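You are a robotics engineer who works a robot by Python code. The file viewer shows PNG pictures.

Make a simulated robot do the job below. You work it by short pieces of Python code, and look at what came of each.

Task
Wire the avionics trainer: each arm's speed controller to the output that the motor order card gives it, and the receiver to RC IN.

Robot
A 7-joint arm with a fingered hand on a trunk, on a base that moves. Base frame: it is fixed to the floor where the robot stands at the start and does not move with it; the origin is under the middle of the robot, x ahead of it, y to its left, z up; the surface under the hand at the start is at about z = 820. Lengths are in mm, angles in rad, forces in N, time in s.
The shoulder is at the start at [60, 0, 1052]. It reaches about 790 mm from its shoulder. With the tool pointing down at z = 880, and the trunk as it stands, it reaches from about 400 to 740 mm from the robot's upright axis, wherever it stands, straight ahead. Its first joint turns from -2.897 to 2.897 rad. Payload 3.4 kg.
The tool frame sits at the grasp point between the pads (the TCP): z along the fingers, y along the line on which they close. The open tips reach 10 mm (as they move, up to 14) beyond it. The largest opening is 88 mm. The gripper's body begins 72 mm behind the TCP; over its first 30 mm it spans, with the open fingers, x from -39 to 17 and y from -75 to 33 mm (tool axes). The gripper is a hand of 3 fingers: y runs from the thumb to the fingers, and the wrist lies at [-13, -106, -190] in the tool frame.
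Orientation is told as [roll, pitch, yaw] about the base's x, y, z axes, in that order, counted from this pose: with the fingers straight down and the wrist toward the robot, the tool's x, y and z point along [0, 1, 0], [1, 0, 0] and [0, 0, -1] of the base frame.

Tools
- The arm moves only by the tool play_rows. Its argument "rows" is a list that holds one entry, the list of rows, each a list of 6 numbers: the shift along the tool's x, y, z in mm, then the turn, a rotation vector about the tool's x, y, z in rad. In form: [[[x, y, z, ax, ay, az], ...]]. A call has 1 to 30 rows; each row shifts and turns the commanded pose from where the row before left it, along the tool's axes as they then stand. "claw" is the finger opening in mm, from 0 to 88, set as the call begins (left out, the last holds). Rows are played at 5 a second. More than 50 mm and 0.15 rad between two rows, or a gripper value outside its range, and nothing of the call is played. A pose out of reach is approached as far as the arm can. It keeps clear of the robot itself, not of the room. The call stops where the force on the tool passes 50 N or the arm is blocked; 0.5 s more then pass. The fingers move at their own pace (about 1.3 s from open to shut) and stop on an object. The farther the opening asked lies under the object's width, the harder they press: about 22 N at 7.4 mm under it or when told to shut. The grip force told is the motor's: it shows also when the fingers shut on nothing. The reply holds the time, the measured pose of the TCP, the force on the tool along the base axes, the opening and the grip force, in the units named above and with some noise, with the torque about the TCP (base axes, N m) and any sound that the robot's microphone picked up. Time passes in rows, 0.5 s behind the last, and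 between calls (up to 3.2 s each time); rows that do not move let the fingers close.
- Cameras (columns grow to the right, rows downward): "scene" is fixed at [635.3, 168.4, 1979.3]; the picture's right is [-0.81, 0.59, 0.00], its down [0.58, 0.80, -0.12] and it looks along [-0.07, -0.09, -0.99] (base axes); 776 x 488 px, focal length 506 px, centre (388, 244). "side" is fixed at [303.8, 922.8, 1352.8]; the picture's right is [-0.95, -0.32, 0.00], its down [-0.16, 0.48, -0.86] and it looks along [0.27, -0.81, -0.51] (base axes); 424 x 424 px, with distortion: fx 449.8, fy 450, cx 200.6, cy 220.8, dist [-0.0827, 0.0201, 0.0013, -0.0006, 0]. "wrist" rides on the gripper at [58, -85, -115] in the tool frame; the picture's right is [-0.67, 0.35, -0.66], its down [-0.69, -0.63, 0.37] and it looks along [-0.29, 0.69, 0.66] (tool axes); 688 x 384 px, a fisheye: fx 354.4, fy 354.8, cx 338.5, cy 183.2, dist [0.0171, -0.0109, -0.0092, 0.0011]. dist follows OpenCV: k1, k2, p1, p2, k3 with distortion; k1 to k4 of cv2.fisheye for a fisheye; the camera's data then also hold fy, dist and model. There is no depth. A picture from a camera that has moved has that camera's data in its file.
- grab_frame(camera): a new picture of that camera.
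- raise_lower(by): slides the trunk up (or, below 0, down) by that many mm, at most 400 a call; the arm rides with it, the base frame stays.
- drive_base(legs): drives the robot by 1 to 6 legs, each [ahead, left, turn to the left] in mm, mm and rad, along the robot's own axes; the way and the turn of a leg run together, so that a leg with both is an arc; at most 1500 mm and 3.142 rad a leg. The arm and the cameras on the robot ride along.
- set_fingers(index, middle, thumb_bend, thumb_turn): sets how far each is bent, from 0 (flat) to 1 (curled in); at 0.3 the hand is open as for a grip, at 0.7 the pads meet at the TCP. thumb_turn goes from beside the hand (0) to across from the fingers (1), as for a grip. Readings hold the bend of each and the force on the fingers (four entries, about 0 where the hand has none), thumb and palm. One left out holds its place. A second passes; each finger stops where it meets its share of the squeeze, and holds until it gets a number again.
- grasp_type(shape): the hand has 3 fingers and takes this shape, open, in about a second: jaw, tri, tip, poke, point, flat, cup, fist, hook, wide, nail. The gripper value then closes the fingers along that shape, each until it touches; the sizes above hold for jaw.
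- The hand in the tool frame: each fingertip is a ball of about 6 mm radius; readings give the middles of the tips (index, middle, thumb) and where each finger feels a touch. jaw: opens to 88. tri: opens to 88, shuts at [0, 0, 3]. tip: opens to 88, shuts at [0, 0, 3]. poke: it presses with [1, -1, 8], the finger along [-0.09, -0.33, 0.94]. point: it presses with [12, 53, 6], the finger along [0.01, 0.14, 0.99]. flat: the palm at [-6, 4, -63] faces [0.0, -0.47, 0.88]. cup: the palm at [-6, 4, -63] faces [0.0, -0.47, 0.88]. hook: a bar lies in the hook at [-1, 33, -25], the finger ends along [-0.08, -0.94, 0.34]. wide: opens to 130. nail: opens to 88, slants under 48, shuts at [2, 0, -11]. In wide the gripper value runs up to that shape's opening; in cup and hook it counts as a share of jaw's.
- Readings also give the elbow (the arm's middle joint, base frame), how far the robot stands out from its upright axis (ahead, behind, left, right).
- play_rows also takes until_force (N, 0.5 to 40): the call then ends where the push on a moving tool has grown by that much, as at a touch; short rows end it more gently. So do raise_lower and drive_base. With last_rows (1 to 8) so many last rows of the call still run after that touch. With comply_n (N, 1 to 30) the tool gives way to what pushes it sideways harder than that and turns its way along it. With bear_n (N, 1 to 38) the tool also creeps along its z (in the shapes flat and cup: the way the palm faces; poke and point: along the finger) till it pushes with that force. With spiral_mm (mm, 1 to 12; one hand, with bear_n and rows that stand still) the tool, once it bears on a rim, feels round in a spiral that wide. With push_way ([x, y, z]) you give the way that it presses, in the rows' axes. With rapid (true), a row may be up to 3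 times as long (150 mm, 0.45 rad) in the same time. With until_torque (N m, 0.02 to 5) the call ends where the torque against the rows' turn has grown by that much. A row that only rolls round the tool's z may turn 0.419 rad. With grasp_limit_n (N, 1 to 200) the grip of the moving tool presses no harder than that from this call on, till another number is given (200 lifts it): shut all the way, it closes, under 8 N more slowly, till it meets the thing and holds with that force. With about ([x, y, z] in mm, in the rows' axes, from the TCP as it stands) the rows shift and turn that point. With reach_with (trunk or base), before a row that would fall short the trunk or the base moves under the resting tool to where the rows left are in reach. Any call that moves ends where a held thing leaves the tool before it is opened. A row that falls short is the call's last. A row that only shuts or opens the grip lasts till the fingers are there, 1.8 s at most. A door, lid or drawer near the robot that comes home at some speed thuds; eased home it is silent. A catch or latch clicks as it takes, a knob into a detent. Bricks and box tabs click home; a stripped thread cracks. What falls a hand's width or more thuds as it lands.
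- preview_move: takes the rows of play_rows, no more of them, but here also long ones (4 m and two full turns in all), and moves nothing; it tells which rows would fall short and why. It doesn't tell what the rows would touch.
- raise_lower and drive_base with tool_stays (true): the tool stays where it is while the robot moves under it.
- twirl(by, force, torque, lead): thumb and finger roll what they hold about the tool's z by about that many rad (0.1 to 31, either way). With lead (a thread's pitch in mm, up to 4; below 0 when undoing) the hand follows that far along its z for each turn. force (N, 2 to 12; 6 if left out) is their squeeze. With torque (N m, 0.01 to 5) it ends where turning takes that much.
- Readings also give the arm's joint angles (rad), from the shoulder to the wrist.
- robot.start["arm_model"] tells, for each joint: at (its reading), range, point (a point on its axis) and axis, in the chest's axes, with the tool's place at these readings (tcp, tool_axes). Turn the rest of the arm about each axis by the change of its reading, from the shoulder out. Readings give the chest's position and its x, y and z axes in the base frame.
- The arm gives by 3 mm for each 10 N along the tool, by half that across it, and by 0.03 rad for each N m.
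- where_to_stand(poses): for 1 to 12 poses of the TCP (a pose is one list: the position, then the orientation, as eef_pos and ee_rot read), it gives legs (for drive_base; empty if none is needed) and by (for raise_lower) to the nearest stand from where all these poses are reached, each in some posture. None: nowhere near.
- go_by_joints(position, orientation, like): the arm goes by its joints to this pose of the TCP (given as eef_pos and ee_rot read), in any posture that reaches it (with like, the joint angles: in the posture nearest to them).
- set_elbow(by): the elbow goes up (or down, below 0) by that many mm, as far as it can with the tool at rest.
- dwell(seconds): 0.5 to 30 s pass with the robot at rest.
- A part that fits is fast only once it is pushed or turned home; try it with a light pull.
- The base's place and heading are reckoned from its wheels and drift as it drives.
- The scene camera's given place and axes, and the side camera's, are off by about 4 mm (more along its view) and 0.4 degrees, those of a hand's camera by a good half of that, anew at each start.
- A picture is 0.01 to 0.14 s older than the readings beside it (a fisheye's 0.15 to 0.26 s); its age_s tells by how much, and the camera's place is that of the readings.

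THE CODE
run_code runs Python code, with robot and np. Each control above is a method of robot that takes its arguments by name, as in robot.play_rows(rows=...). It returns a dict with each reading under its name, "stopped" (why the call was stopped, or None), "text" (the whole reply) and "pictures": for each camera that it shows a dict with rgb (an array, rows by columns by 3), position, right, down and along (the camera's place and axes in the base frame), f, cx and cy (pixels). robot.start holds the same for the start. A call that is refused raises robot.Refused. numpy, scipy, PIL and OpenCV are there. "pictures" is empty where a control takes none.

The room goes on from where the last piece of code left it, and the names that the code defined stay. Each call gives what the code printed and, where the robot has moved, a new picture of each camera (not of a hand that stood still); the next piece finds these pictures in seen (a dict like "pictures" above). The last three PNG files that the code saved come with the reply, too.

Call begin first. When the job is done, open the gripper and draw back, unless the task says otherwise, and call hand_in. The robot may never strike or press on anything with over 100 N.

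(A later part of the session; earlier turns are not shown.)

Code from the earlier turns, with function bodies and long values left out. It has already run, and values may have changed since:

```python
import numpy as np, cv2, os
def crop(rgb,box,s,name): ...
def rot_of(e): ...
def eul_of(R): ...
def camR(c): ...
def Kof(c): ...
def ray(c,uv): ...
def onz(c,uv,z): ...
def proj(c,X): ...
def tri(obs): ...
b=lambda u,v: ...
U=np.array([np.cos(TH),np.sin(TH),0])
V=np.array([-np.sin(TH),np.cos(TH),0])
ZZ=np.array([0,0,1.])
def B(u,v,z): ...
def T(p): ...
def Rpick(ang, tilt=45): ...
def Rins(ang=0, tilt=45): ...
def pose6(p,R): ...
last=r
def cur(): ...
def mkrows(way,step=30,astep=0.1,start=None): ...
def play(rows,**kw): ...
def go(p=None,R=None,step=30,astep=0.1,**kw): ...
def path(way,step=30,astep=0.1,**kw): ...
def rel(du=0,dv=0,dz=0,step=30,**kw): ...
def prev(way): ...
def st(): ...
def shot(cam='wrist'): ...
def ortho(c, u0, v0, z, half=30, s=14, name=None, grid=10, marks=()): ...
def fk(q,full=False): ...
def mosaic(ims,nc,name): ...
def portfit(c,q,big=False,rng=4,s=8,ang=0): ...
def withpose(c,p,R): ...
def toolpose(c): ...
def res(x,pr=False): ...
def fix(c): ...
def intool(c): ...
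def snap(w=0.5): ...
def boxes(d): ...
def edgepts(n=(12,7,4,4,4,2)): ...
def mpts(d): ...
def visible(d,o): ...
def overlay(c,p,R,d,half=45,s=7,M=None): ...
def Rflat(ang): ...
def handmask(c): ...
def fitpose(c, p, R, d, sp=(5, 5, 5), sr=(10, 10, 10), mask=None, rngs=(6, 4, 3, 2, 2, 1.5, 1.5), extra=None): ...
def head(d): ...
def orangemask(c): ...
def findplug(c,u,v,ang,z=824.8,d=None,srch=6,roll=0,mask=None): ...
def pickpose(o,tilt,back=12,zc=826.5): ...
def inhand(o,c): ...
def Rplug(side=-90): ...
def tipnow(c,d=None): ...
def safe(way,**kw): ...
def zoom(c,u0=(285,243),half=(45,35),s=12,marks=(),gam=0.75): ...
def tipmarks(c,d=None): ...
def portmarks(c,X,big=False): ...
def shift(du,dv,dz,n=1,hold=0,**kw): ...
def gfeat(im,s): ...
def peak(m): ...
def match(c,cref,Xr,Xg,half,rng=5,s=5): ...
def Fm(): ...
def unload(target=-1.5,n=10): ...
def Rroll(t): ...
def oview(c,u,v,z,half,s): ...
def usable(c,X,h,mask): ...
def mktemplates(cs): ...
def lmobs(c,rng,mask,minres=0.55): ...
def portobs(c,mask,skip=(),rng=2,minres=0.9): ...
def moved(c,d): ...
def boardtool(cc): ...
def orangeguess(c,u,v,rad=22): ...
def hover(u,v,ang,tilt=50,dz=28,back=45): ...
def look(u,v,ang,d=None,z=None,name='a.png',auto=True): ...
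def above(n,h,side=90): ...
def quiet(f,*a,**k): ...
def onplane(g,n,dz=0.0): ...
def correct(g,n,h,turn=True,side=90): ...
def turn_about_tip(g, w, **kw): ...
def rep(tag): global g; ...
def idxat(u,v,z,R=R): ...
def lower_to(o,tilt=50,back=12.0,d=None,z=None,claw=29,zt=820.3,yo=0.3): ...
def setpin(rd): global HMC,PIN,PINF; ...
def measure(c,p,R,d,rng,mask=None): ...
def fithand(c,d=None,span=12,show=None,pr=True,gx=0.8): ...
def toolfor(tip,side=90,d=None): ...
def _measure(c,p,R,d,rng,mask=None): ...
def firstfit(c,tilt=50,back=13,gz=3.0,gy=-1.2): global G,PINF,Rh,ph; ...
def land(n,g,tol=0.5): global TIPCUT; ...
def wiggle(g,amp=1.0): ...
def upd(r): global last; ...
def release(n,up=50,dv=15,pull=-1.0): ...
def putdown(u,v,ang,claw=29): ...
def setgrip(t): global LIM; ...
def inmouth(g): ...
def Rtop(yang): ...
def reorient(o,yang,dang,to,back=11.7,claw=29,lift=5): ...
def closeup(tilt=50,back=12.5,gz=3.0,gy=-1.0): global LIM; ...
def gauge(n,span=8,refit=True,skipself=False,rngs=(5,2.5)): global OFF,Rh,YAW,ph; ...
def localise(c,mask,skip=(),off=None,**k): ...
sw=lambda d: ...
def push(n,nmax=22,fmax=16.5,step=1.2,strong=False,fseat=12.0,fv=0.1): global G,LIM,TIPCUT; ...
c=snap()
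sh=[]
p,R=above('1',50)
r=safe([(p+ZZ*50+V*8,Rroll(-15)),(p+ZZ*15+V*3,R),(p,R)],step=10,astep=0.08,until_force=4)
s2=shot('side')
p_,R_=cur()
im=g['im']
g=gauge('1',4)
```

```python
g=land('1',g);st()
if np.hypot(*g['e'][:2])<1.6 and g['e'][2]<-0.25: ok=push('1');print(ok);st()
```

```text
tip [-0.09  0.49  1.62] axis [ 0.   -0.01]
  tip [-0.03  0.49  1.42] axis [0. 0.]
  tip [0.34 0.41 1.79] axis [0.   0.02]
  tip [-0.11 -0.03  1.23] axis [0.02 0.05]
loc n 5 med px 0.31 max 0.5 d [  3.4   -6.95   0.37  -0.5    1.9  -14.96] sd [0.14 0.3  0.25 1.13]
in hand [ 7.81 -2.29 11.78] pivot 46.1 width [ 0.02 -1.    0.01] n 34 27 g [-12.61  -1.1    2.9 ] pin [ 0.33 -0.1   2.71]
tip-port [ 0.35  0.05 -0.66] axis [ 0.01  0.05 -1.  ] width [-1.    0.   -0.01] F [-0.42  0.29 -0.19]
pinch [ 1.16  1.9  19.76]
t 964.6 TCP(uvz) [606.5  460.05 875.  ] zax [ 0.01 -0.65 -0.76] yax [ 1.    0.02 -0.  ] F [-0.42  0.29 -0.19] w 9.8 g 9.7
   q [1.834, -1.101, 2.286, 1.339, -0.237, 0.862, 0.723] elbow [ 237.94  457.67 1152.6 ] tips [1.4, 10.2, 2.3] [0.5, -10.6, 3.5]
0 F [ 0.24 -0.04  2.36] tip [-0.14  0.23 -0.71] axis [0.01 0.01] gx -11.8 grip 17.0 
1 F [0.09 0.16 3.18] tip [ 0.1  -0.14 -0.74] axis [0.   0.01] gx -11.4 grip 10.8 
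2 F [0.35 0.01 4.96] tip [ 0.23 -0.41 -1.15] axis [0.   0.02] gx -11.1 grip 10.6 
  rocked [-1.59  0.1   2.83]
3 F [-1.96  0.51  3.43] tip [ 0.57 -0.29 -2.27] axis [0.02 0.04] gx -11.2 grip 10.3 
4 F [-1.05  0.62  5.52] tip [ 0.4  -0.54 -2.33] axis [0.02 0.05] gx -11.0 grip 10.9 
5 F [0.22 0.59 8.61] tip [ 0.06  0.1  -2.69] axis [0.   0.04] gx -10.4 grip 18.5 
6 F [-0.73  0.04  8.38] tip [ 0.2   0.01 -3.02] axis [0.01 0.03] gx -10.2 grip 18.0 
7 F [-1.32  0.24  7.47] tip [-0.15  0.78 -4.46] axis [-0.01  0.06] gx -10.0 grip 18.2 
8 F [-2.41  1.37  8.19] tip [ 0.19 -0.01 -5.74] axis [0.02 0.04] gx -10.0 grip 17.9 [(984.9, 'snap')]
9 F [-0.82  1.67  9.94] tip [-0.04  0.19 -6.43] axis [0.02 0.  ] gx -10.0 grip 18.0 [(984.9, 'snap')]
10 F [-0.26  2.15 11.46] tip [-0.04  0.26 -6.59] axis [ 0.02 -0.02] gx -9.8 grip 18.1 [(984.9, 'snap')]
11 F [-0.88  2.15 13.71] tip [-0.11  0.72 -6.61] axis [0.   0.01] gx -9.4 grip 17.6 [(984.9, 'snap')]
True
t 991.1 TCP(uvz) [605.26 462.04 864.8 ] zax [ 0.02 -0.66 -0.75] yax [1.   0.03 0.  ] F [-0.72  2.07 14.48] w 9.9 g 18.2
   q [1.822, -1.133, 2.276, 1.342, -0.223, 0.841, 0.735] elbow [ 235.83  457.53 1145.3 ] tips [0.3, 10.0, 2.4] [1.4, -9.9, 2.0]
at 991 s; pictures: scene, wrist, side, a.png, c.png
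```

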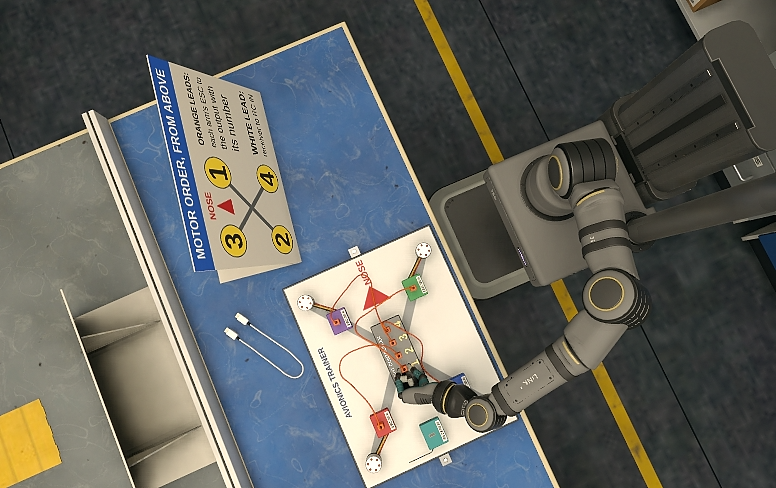

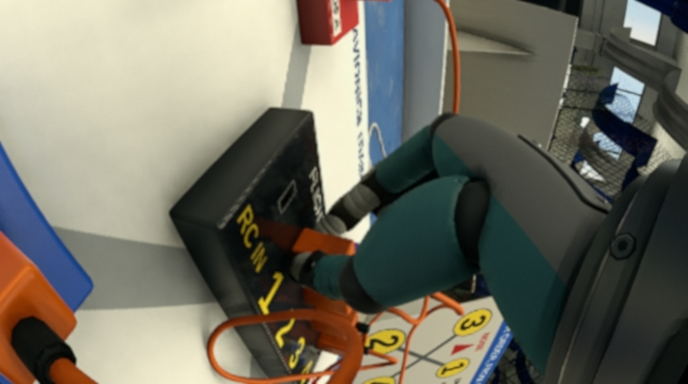

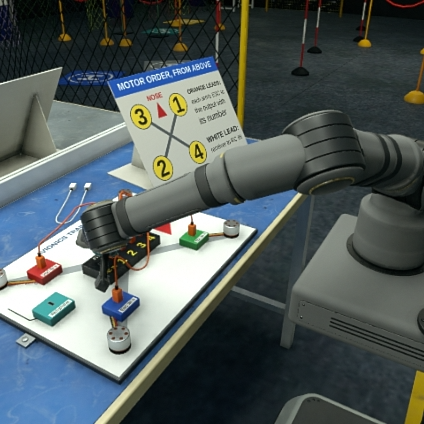

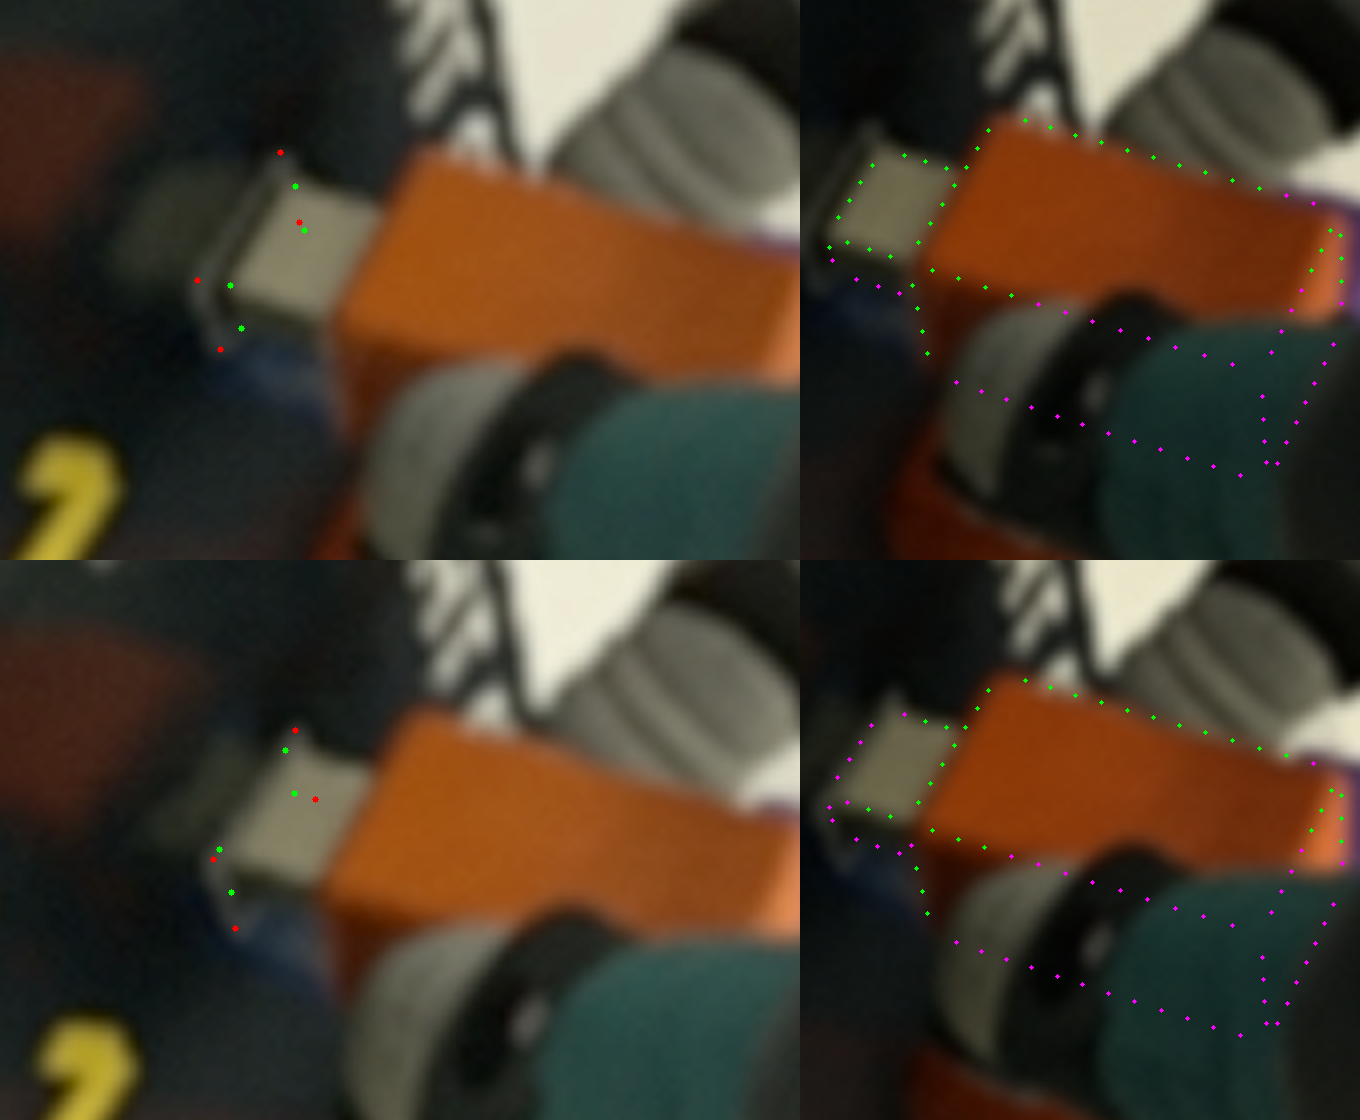

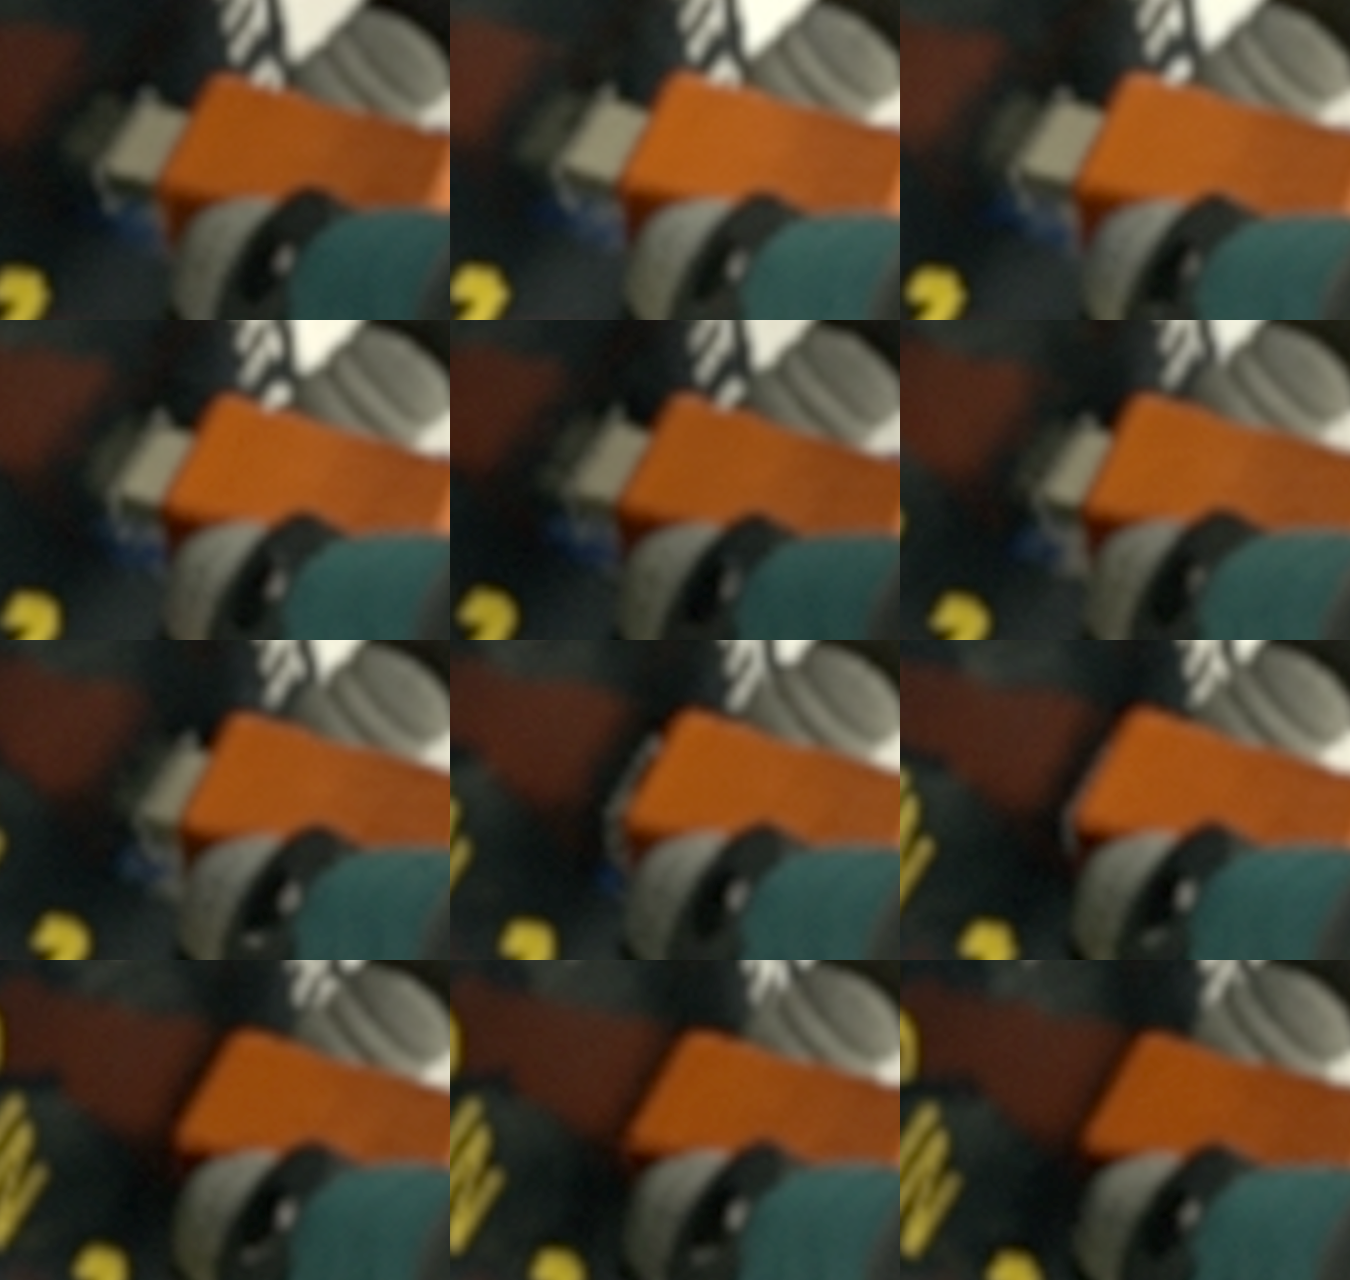

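```python
release('1',up=90,dv=15);LIM=10;st()
s=shot('scene');ortho(s,860,250,826,(150,180),3,'a.png',grid=40)
s2=shot('side');crop(s2['rgb'],(0,130,300,400),4,'c.png');print(last['stands out'] if 'stands out' in last else [k for k in last])
```

```text
pull [-0.7   1.12 -1.25]
t 999.9 TCP(uvz) [602.59 470.77 880.6 ] zax [ 0.02 -0.66 -0.75] yax [1.   0.03 0.  ] F [-0.03 -0.01 -0.36] w 25.3 g 0.1
   q [1.801, -1.124, 2.243, 1.314, -0.18, 0.887, 0.688] elbow [ 228.59  460.8  1148.1 ] tips [0.2, 19.4, 4.0] [-0.3, -20.7, 3.5]
t 1002.4 TCP(uvz) [602.16 498.28 983.2 ] zax [ 0.02 -0.65 -0.76] yax [ 1.    0.03 -0.  ] F [-0.15 -0.24  0.4 ] w 25.3 g 0.1
   q [1.813, -1.009, 2.189, 1.119, -0.164, 1.121, 0.531] elbow [ 230.05  443.83 1180.9 ] tips [0.2, 19.4, 4.0] [-0.3, -20.7, 3.5]
[554.0, 273.0, 442.0, 277.0]
at 1002 s; pictures: scene, wrist, side, b.png, a.png, c.png
```

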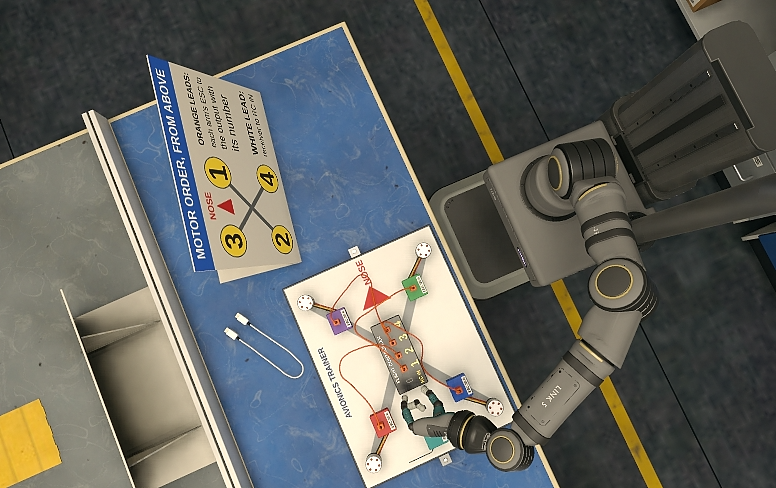

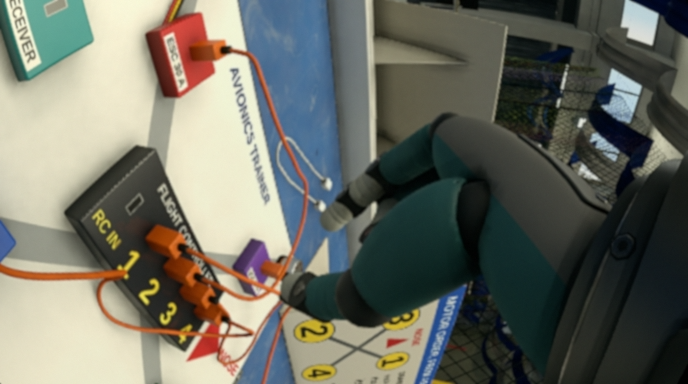

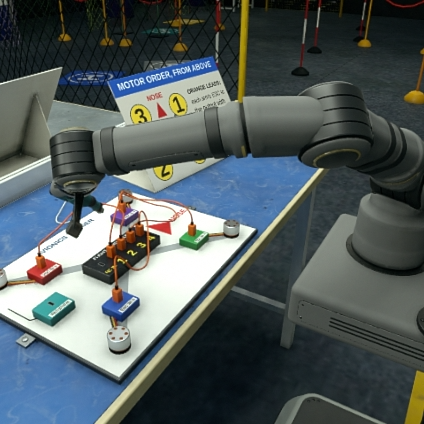

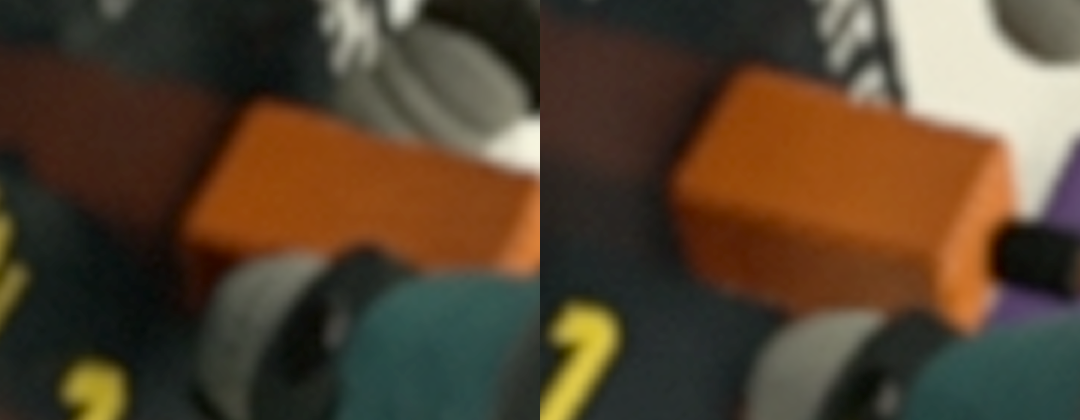

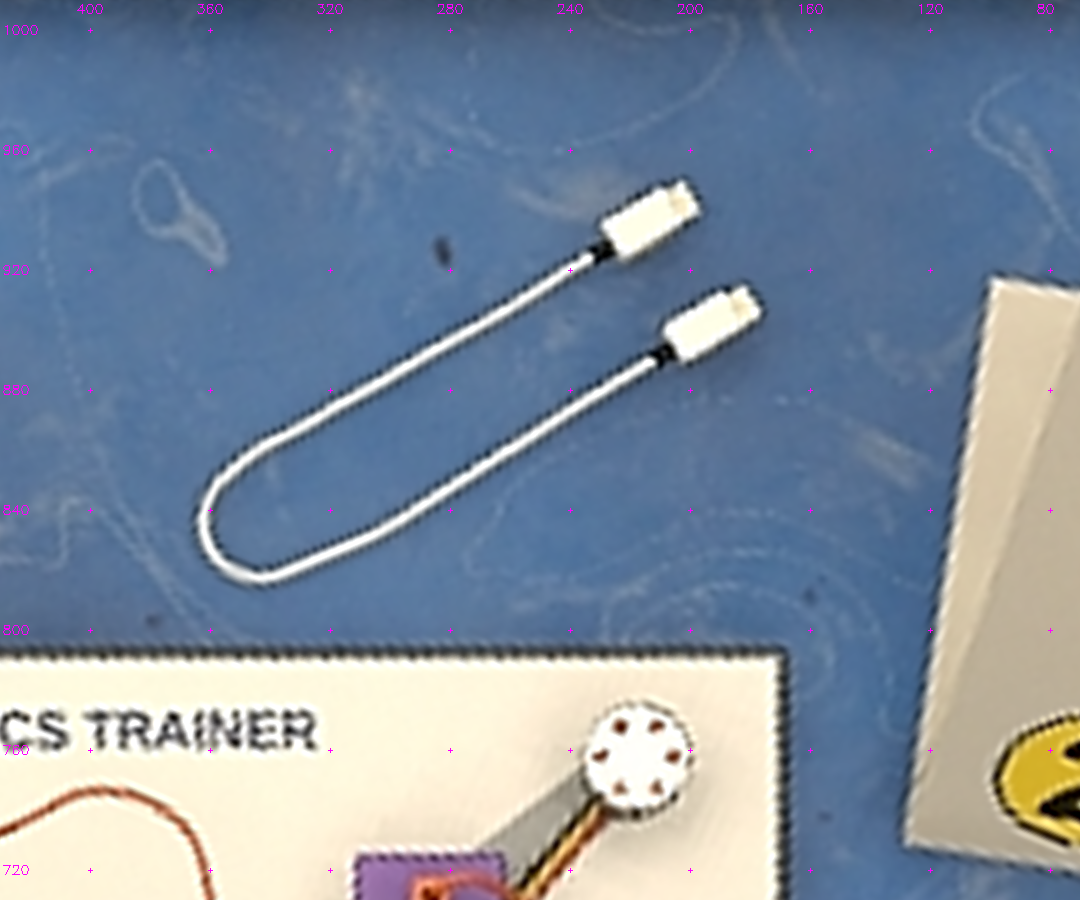

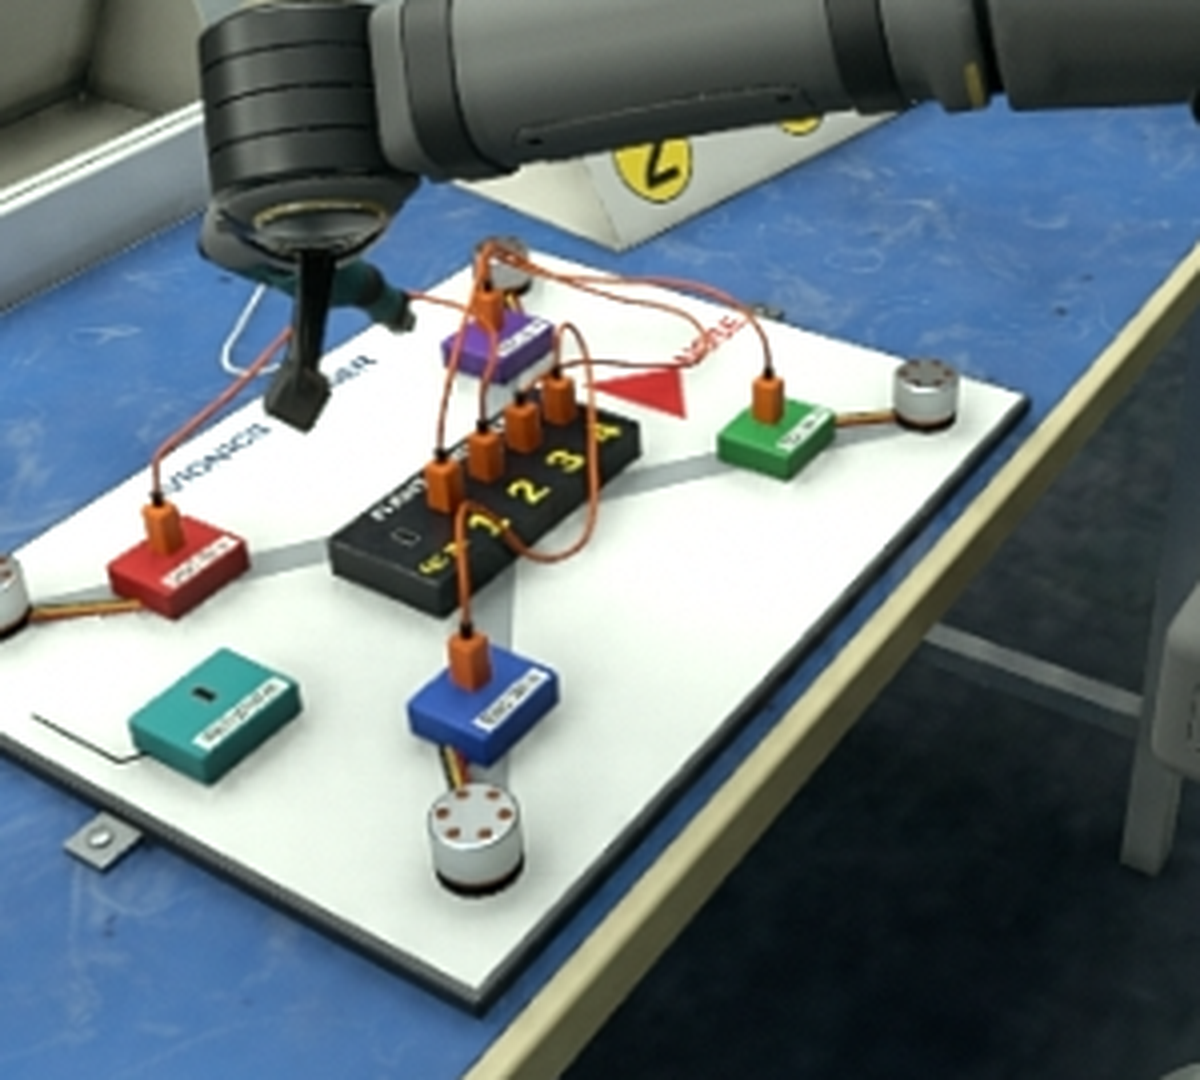

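```python
way=[(B(600,520,1050),Rroll(-20)),(B(620,600,1060),Rroll(30))]
safe(way,step=25,astep=0.12);c=snap();st()
ortho(c,700,830,820.5,(330,280),1.6,'a.png',grid=50)
from scipy.spatial.transform import Rotation
def rpy(R):
    R0=np.array([[0,1,0],[1,0,0],[0,0,-1.]]).T
    return list(Rotation.from_matrix(R@R0.T).as_euler('xyz'))
for t in(-25,-35,-45):
    print(t,robot.where_to_stand(poses=[list(B(893,216,828))+rpy(Rpick(118,t))])['text'][:300])
```

```text
t 1006.0 TCP(uvz) [ 620.83  600.91 1062.2 ] zax [ 0.01  0.5  -0.86] yax [ 1.   -0.01  0.  ] F [ 0.08  0.07 -0.17] w 25.3 g 0.0
   q [1.913, -0.604, 2.265, 1.393, 0.784, 0.586, 0.33] elbow [ 229.05  377.37 1254.2 ] tips [0.2, 19.4, 4.0] [0.8, -20.4, 2.9]
-25 legs: [[225.0, 0.0, 0.0]]
by: -200.0
-35 legs: [[225.0, 0.0, 0.0]]
by: -200.0
-45 legs: [[150.0, 0.0, 0.0]]
by: -200.0
at 1006 s; pictures: scene, wrist, side, a.png
```

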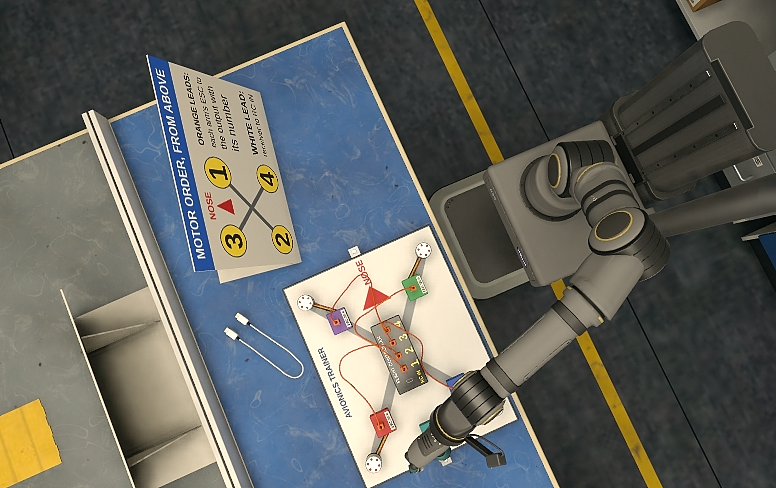

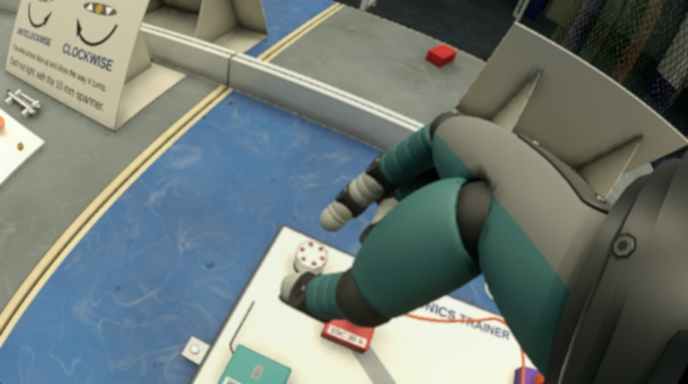

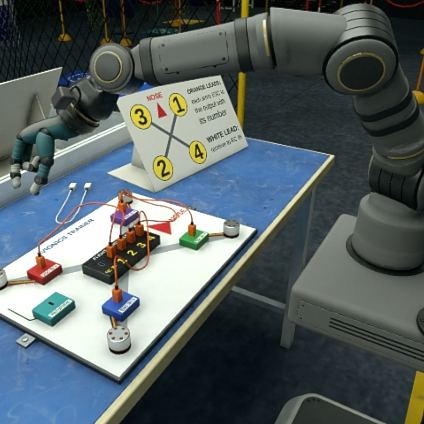

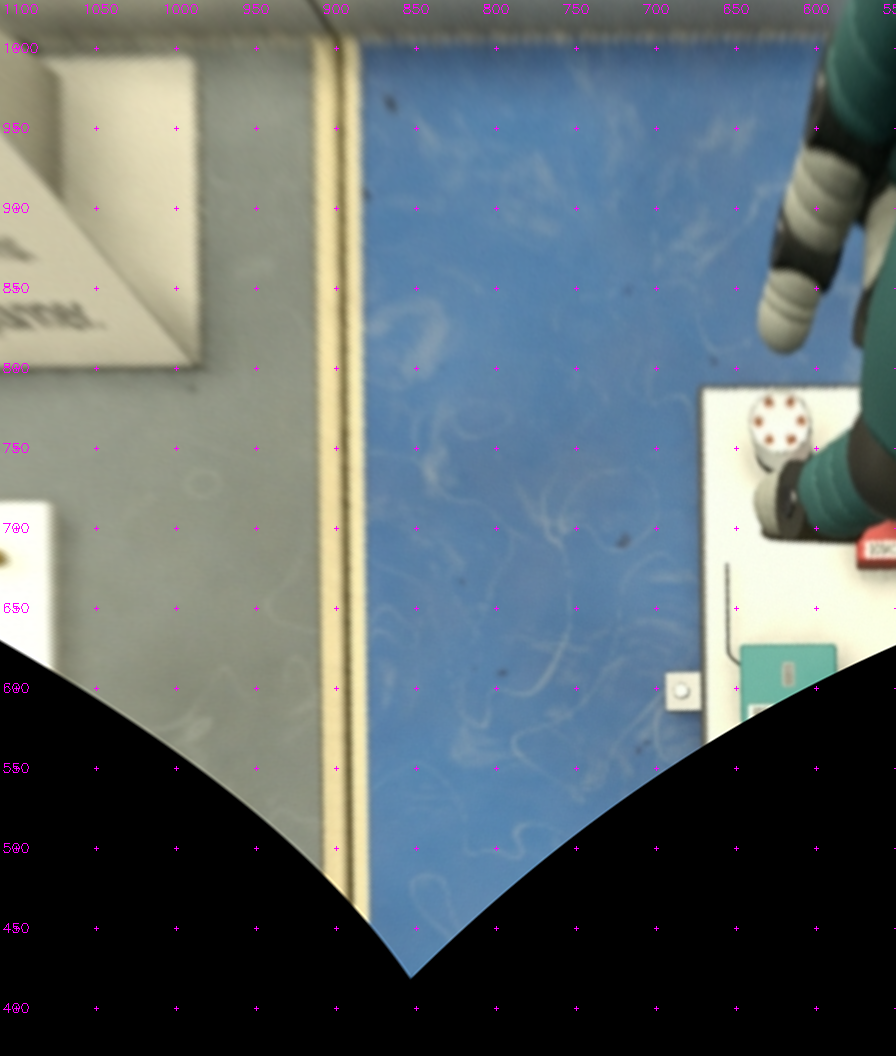

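```python
for fw,h in((60,0),(60,-60),(70,-60),(70,-100)):
  for t in(-30,-38,-45):
    R=Rpick(118,t);P=B(893-fw,216,827-h)
    way=[(B(700,420,1060),Rroll(0)),(P+B(-40,60,120),R),(P+ZZ*30,R),(P+U*6,R)]
    print(fw,h,t,'wrist',T(P+R@[-13,-106,-190])+[fw,0,h],'cam',T(P+R@[58,-85,-115])+[fw,0,h],prev(way)[:110].replace('\n',' '))
s=shot('scene');ortho(s,330,230,880,(130,220),2.5,'a.png',grid=40);
```

```text
60 0 -30 wrist [760.09 240.18 998.04] cam [767.37 271.21 897.59] every row is in reach fingertips at the last pose, as now bent (base frame): [[886.0, 40.0, 823.0], [859.0, 49
60 0 -38 wrist [749.3  260.47 984.73] cam [763.25 278.96 881.91] every row is in reach fingertips at the last pose, as now bent (base frame): [[886.0, 39.0, 823.0], [858.0, 54
60 0 -45 wrist [740.65 276.74 970.54] cam [760.52 284.11 867.31] every row is in reach fingertips at the last pose, as now bent (base frame): [[886.0, 39.0, 824.0], [857.0, 58
60 -60 -30 wrist [760.09 240.18 998.04] cam [767.37 271.21 897.59] every row is in reach fingertips at the last pose, as now bent (base frame): [[886.0, 40.0, 883.0], [859.0, 49
60 -60 -38 wrist [749.3  260.47 984.73] cam [763.25 278.96 881.91] every row is in reach fingertips at the last pose, as now bent (base frame): [[886.0, 39.0, 883.0], [858.0, 54
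60 -60 -45 wrist [740.65 276.74 970.54] cam [760.52 284.11 867.31] every row is in reach fingertips at the last pose, as now bent (base frame): [[886.0, 39.0, 884.0], [857.0, 58
70 -60 -30 wrist [760.09 240.18 998.04] cam [767.37 271.21 897.59] every row is in reach fingertips at the last pose, as now bent (base frame): [[876.0, 42.0, 883.0], [850.0, 51
70 -60 -38 wrist [749.3  260.47 984.73] cam [763.25 278.96 881.91] every row is in reach fingertips at the last pose, as now bent (base frame): [[876.0, 41.0, 884.0], [848.0, 56
70 -60 -45 wrist [740.65 276.74 970.54] cam [760.52 284.11 867.31] every row is in reach fingertips at the last pose, as now bent (base frame): [[876.0, 41.0, 884.0], [847.0, 60
70 -100 -30 wrist [760.09 240.18 998.04] cam [767.37 271.21 897.59] every row is in reach fingertips at the last pose, as now bent (base frame): [[876.0, 42.0, 923.0], [850.0, 51
70 -100 -38 wrist [749.3  260.47 984.73] cam [763.25 278.96 881.91] every row is in reach fingertips at the last pose, as now bent (base frame): [[876.0, 41.0, 924.0], [848.0, 56
70 -100 -45 wrist [740.65 276.74 970.54] cam [760.52 284.11 867.31] every row is in reach fingertips at the last pose, as now bent (base frame): [[876.0, 41.0, 924.0], [847.0, 60
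at 1006 s; pictures: scene, wrist, side, a.png
```

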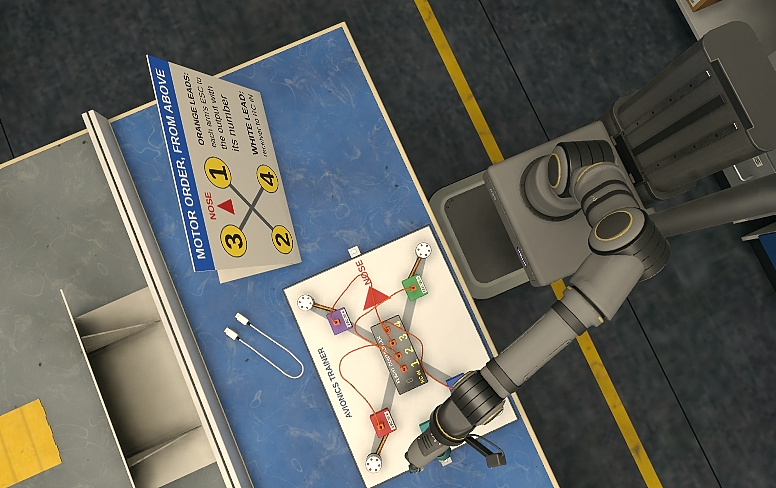

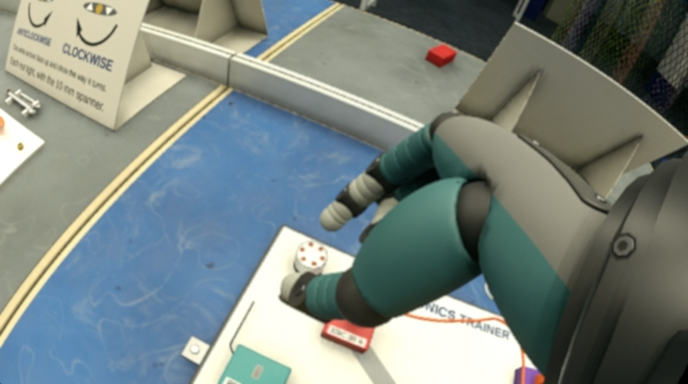

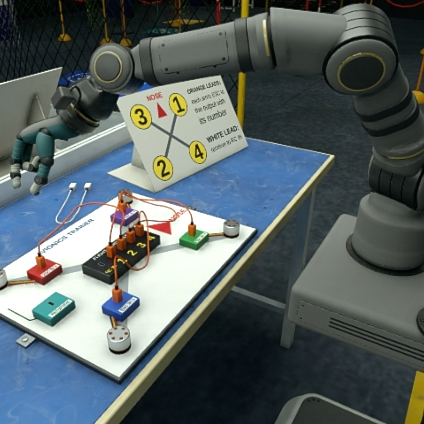

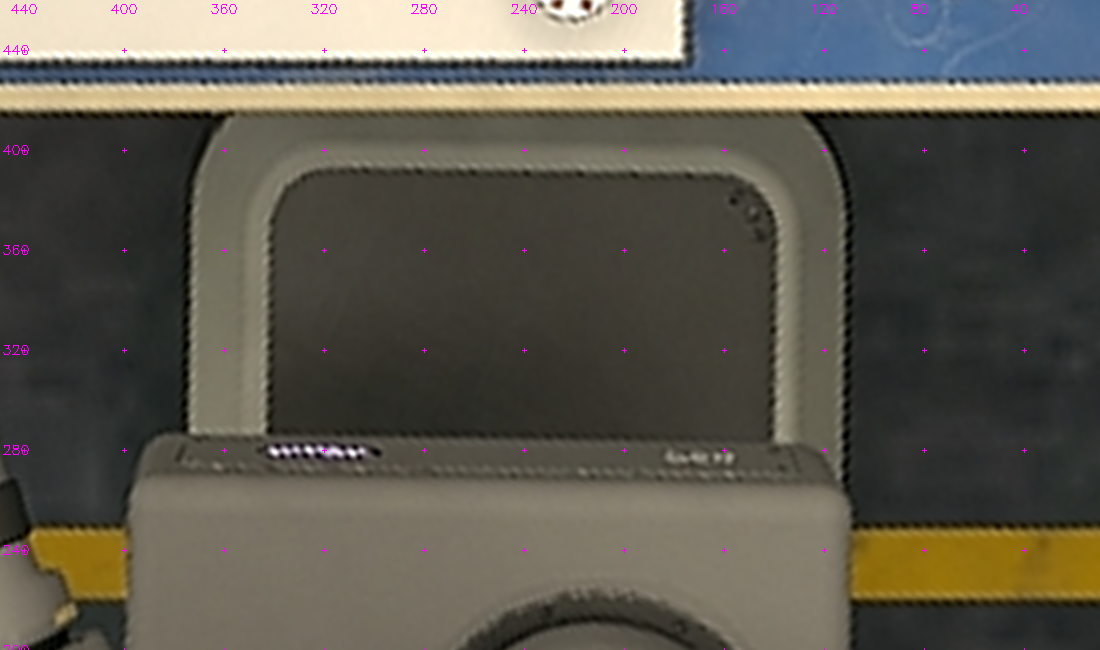

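```python
safe([(B(680,400,1060),Rroll(-10))],step=25,astep=0.12)
r=upd(robot.drive_base(legs=[[70,0,0]],until_force=8));print(r['stopped'],T(last['chest position']))
R=Rpick(118,-30)
safe([(B(840,300,990),R),(B(880,240,890),R)],step=15,astep=0.1,until_force=5);c=snap();st()
ortho(c,905,230,826,50,9,'a.png');crop(c['rgb'],(220,150,420,330),5,'b.png')
```

```text
None [ 160.51  229.9  1054.1 ]
t 1022.0 TCP(uvz) [877.   242.23 891.  ] zax [ 0.24 -0.44 -0.87] yax [0.88 0.47 0.  ] F [-0.04 -0.28  0.1 ] w 25.3 g 0.0
   q [2.608, -1.175, 2.21, 1.073, 1.213, 0.489, -1.192] elbow [ 445.24  329.88 1133.6 ] tips [0.2, 19.4, 4.0] [0.8, -20.4, 2.9]
at 1022 s; pictures: scene, wrist, side, a.png, b.png
```

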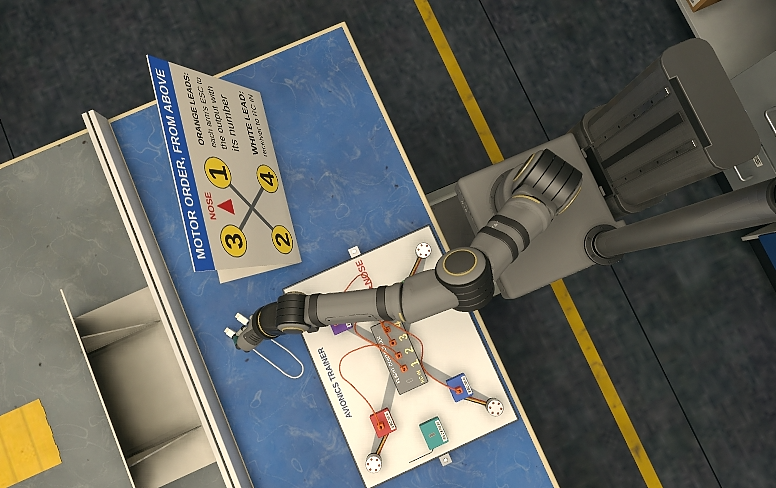

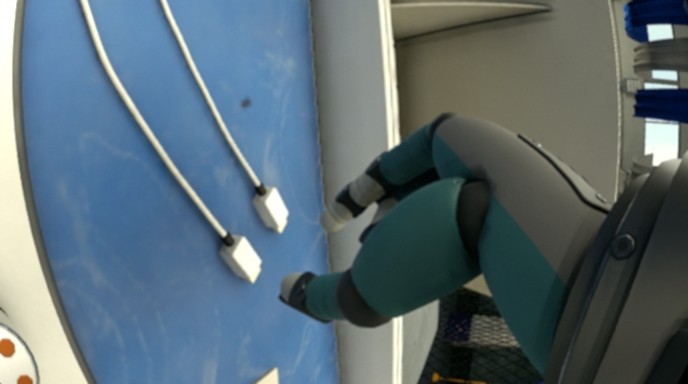

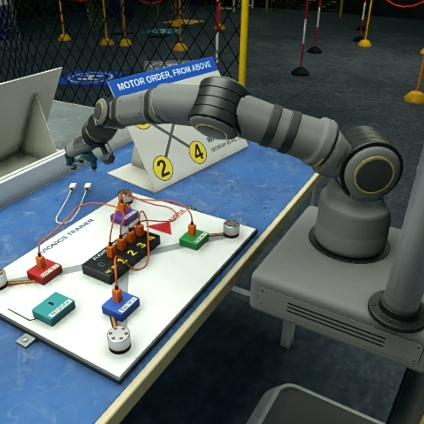

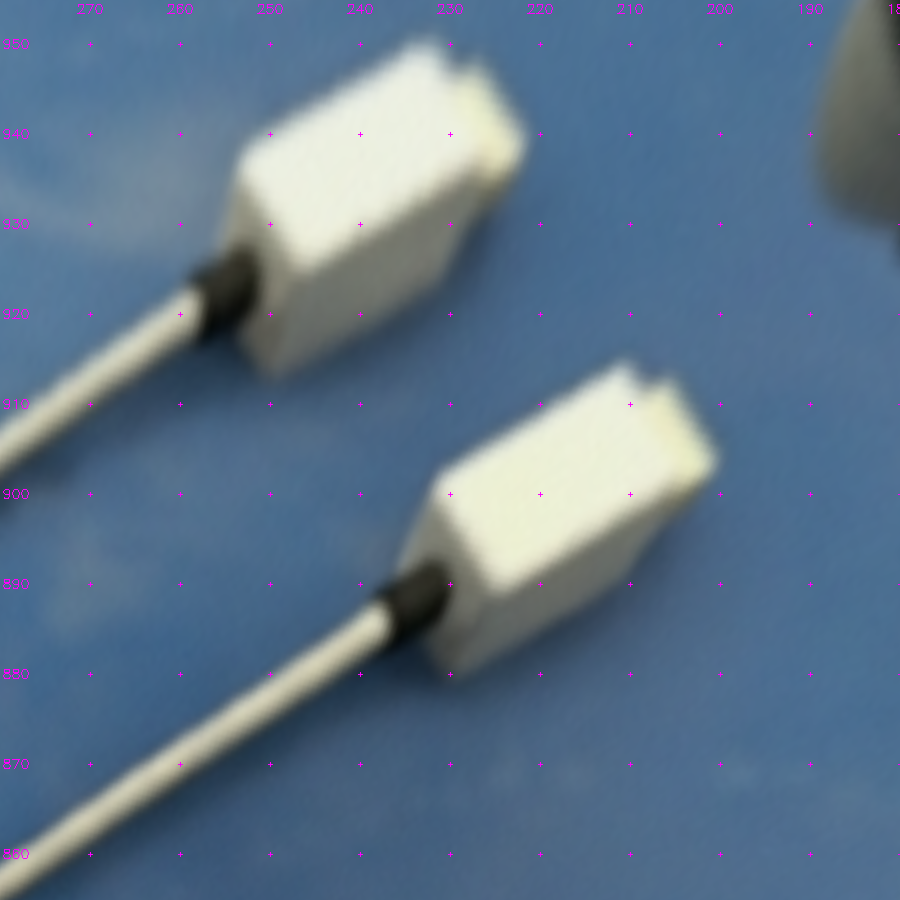

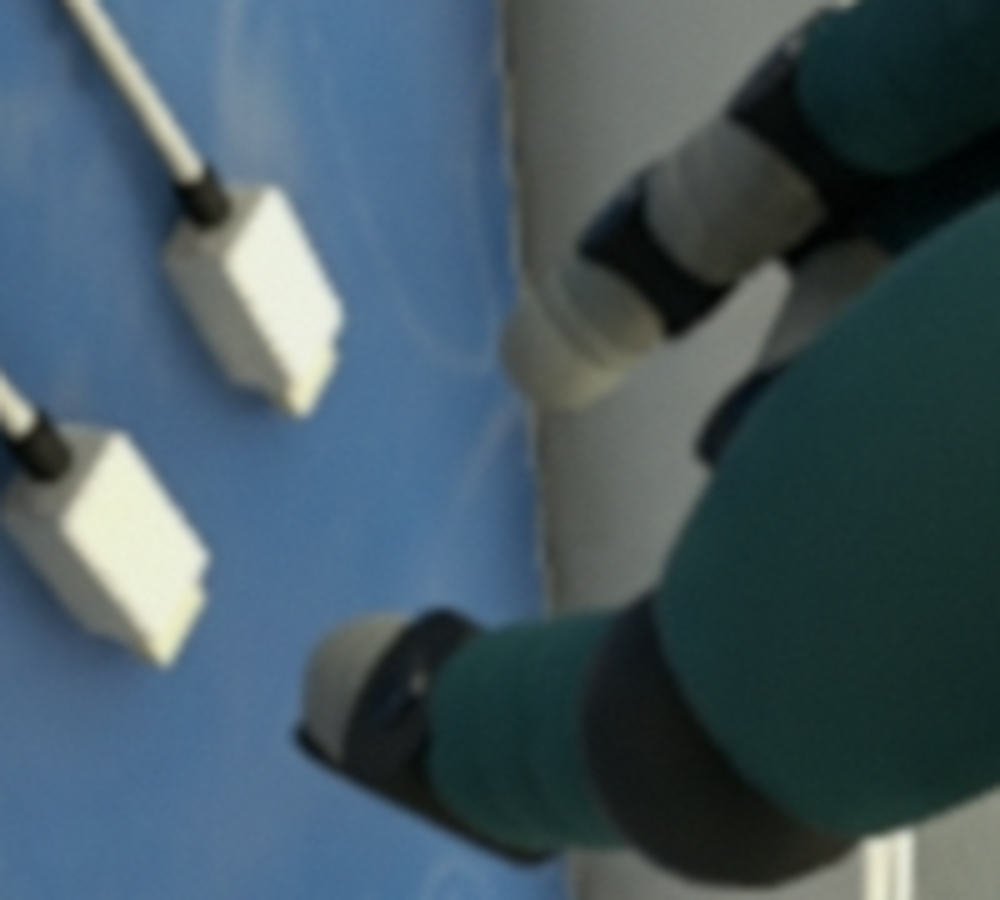

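```python
DW=np.array([23.35,13.4,11.2,7.45,11.0,3.9])
o=findplug(c,901,209,-61,z=826,d=DW,srch=4);im=overlay(c,o[0],o[1],DW,M=o[2],s=6)
ang=head(o[1][:,0]);R=Rpick(ang+180,-30);TIPc=np.array([0.3,0,3.3])
def goal(o,z): 
    g=o[0]-11.5*o[1][:,0];g[2]=z;return g-R@TIPc
print(prev([(goal(o,850),R),(goal(o,822),R)]))
safe([(goal(o,862),R),(goal(o,842),R)],step=10,claw=27,until_force=4);c=snap();st()
o=findplug(c,*T(o[0])[:2],ang,z=826,d=DW,srch=3);print('residual',T(goal(o,842)-c['tool'][0]))
mosaic([im,overlay(c,o[0],o[1],DW,M=o[2],s=6)],2,'a.png');s2=shot('side');crop(s2['rgb'],(30,90,270,270),5,'c.png')
```

```text
plug front [901.77 210.96 826.  ] head -59.5 66 59
every row is in reach
fingertips at the last pose, as now bent (base frame): [[942.0, 34.0, 821.0], [915.0, 42.0, 863.0], [904.0, 22.0, 822.0]]
t 1025.3 TCP(uvz) [897.29 221.8  846.3 ] zax [ 0.25 -0.43 -0.87] yax [ 0.86  0.51 -0.  ] F [ 0.02 -0.17 -0.01] w 25.3 g 0.0
   q [2.758, -1.304, 2.288, 0.895, 1.265, 0.476, -1.283] elbow [ 465.34  299.29 1099.1 ] tips [0.2, 19.4, 4.0] [0.8, -20.4, 2.9]
plug front [903.3  211.58 825.96] head -59.1 58 46
residual [-1.    1.26 -1.74]
at 1025 s; pictures: scene, wrist, side, a.png, c.png
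```

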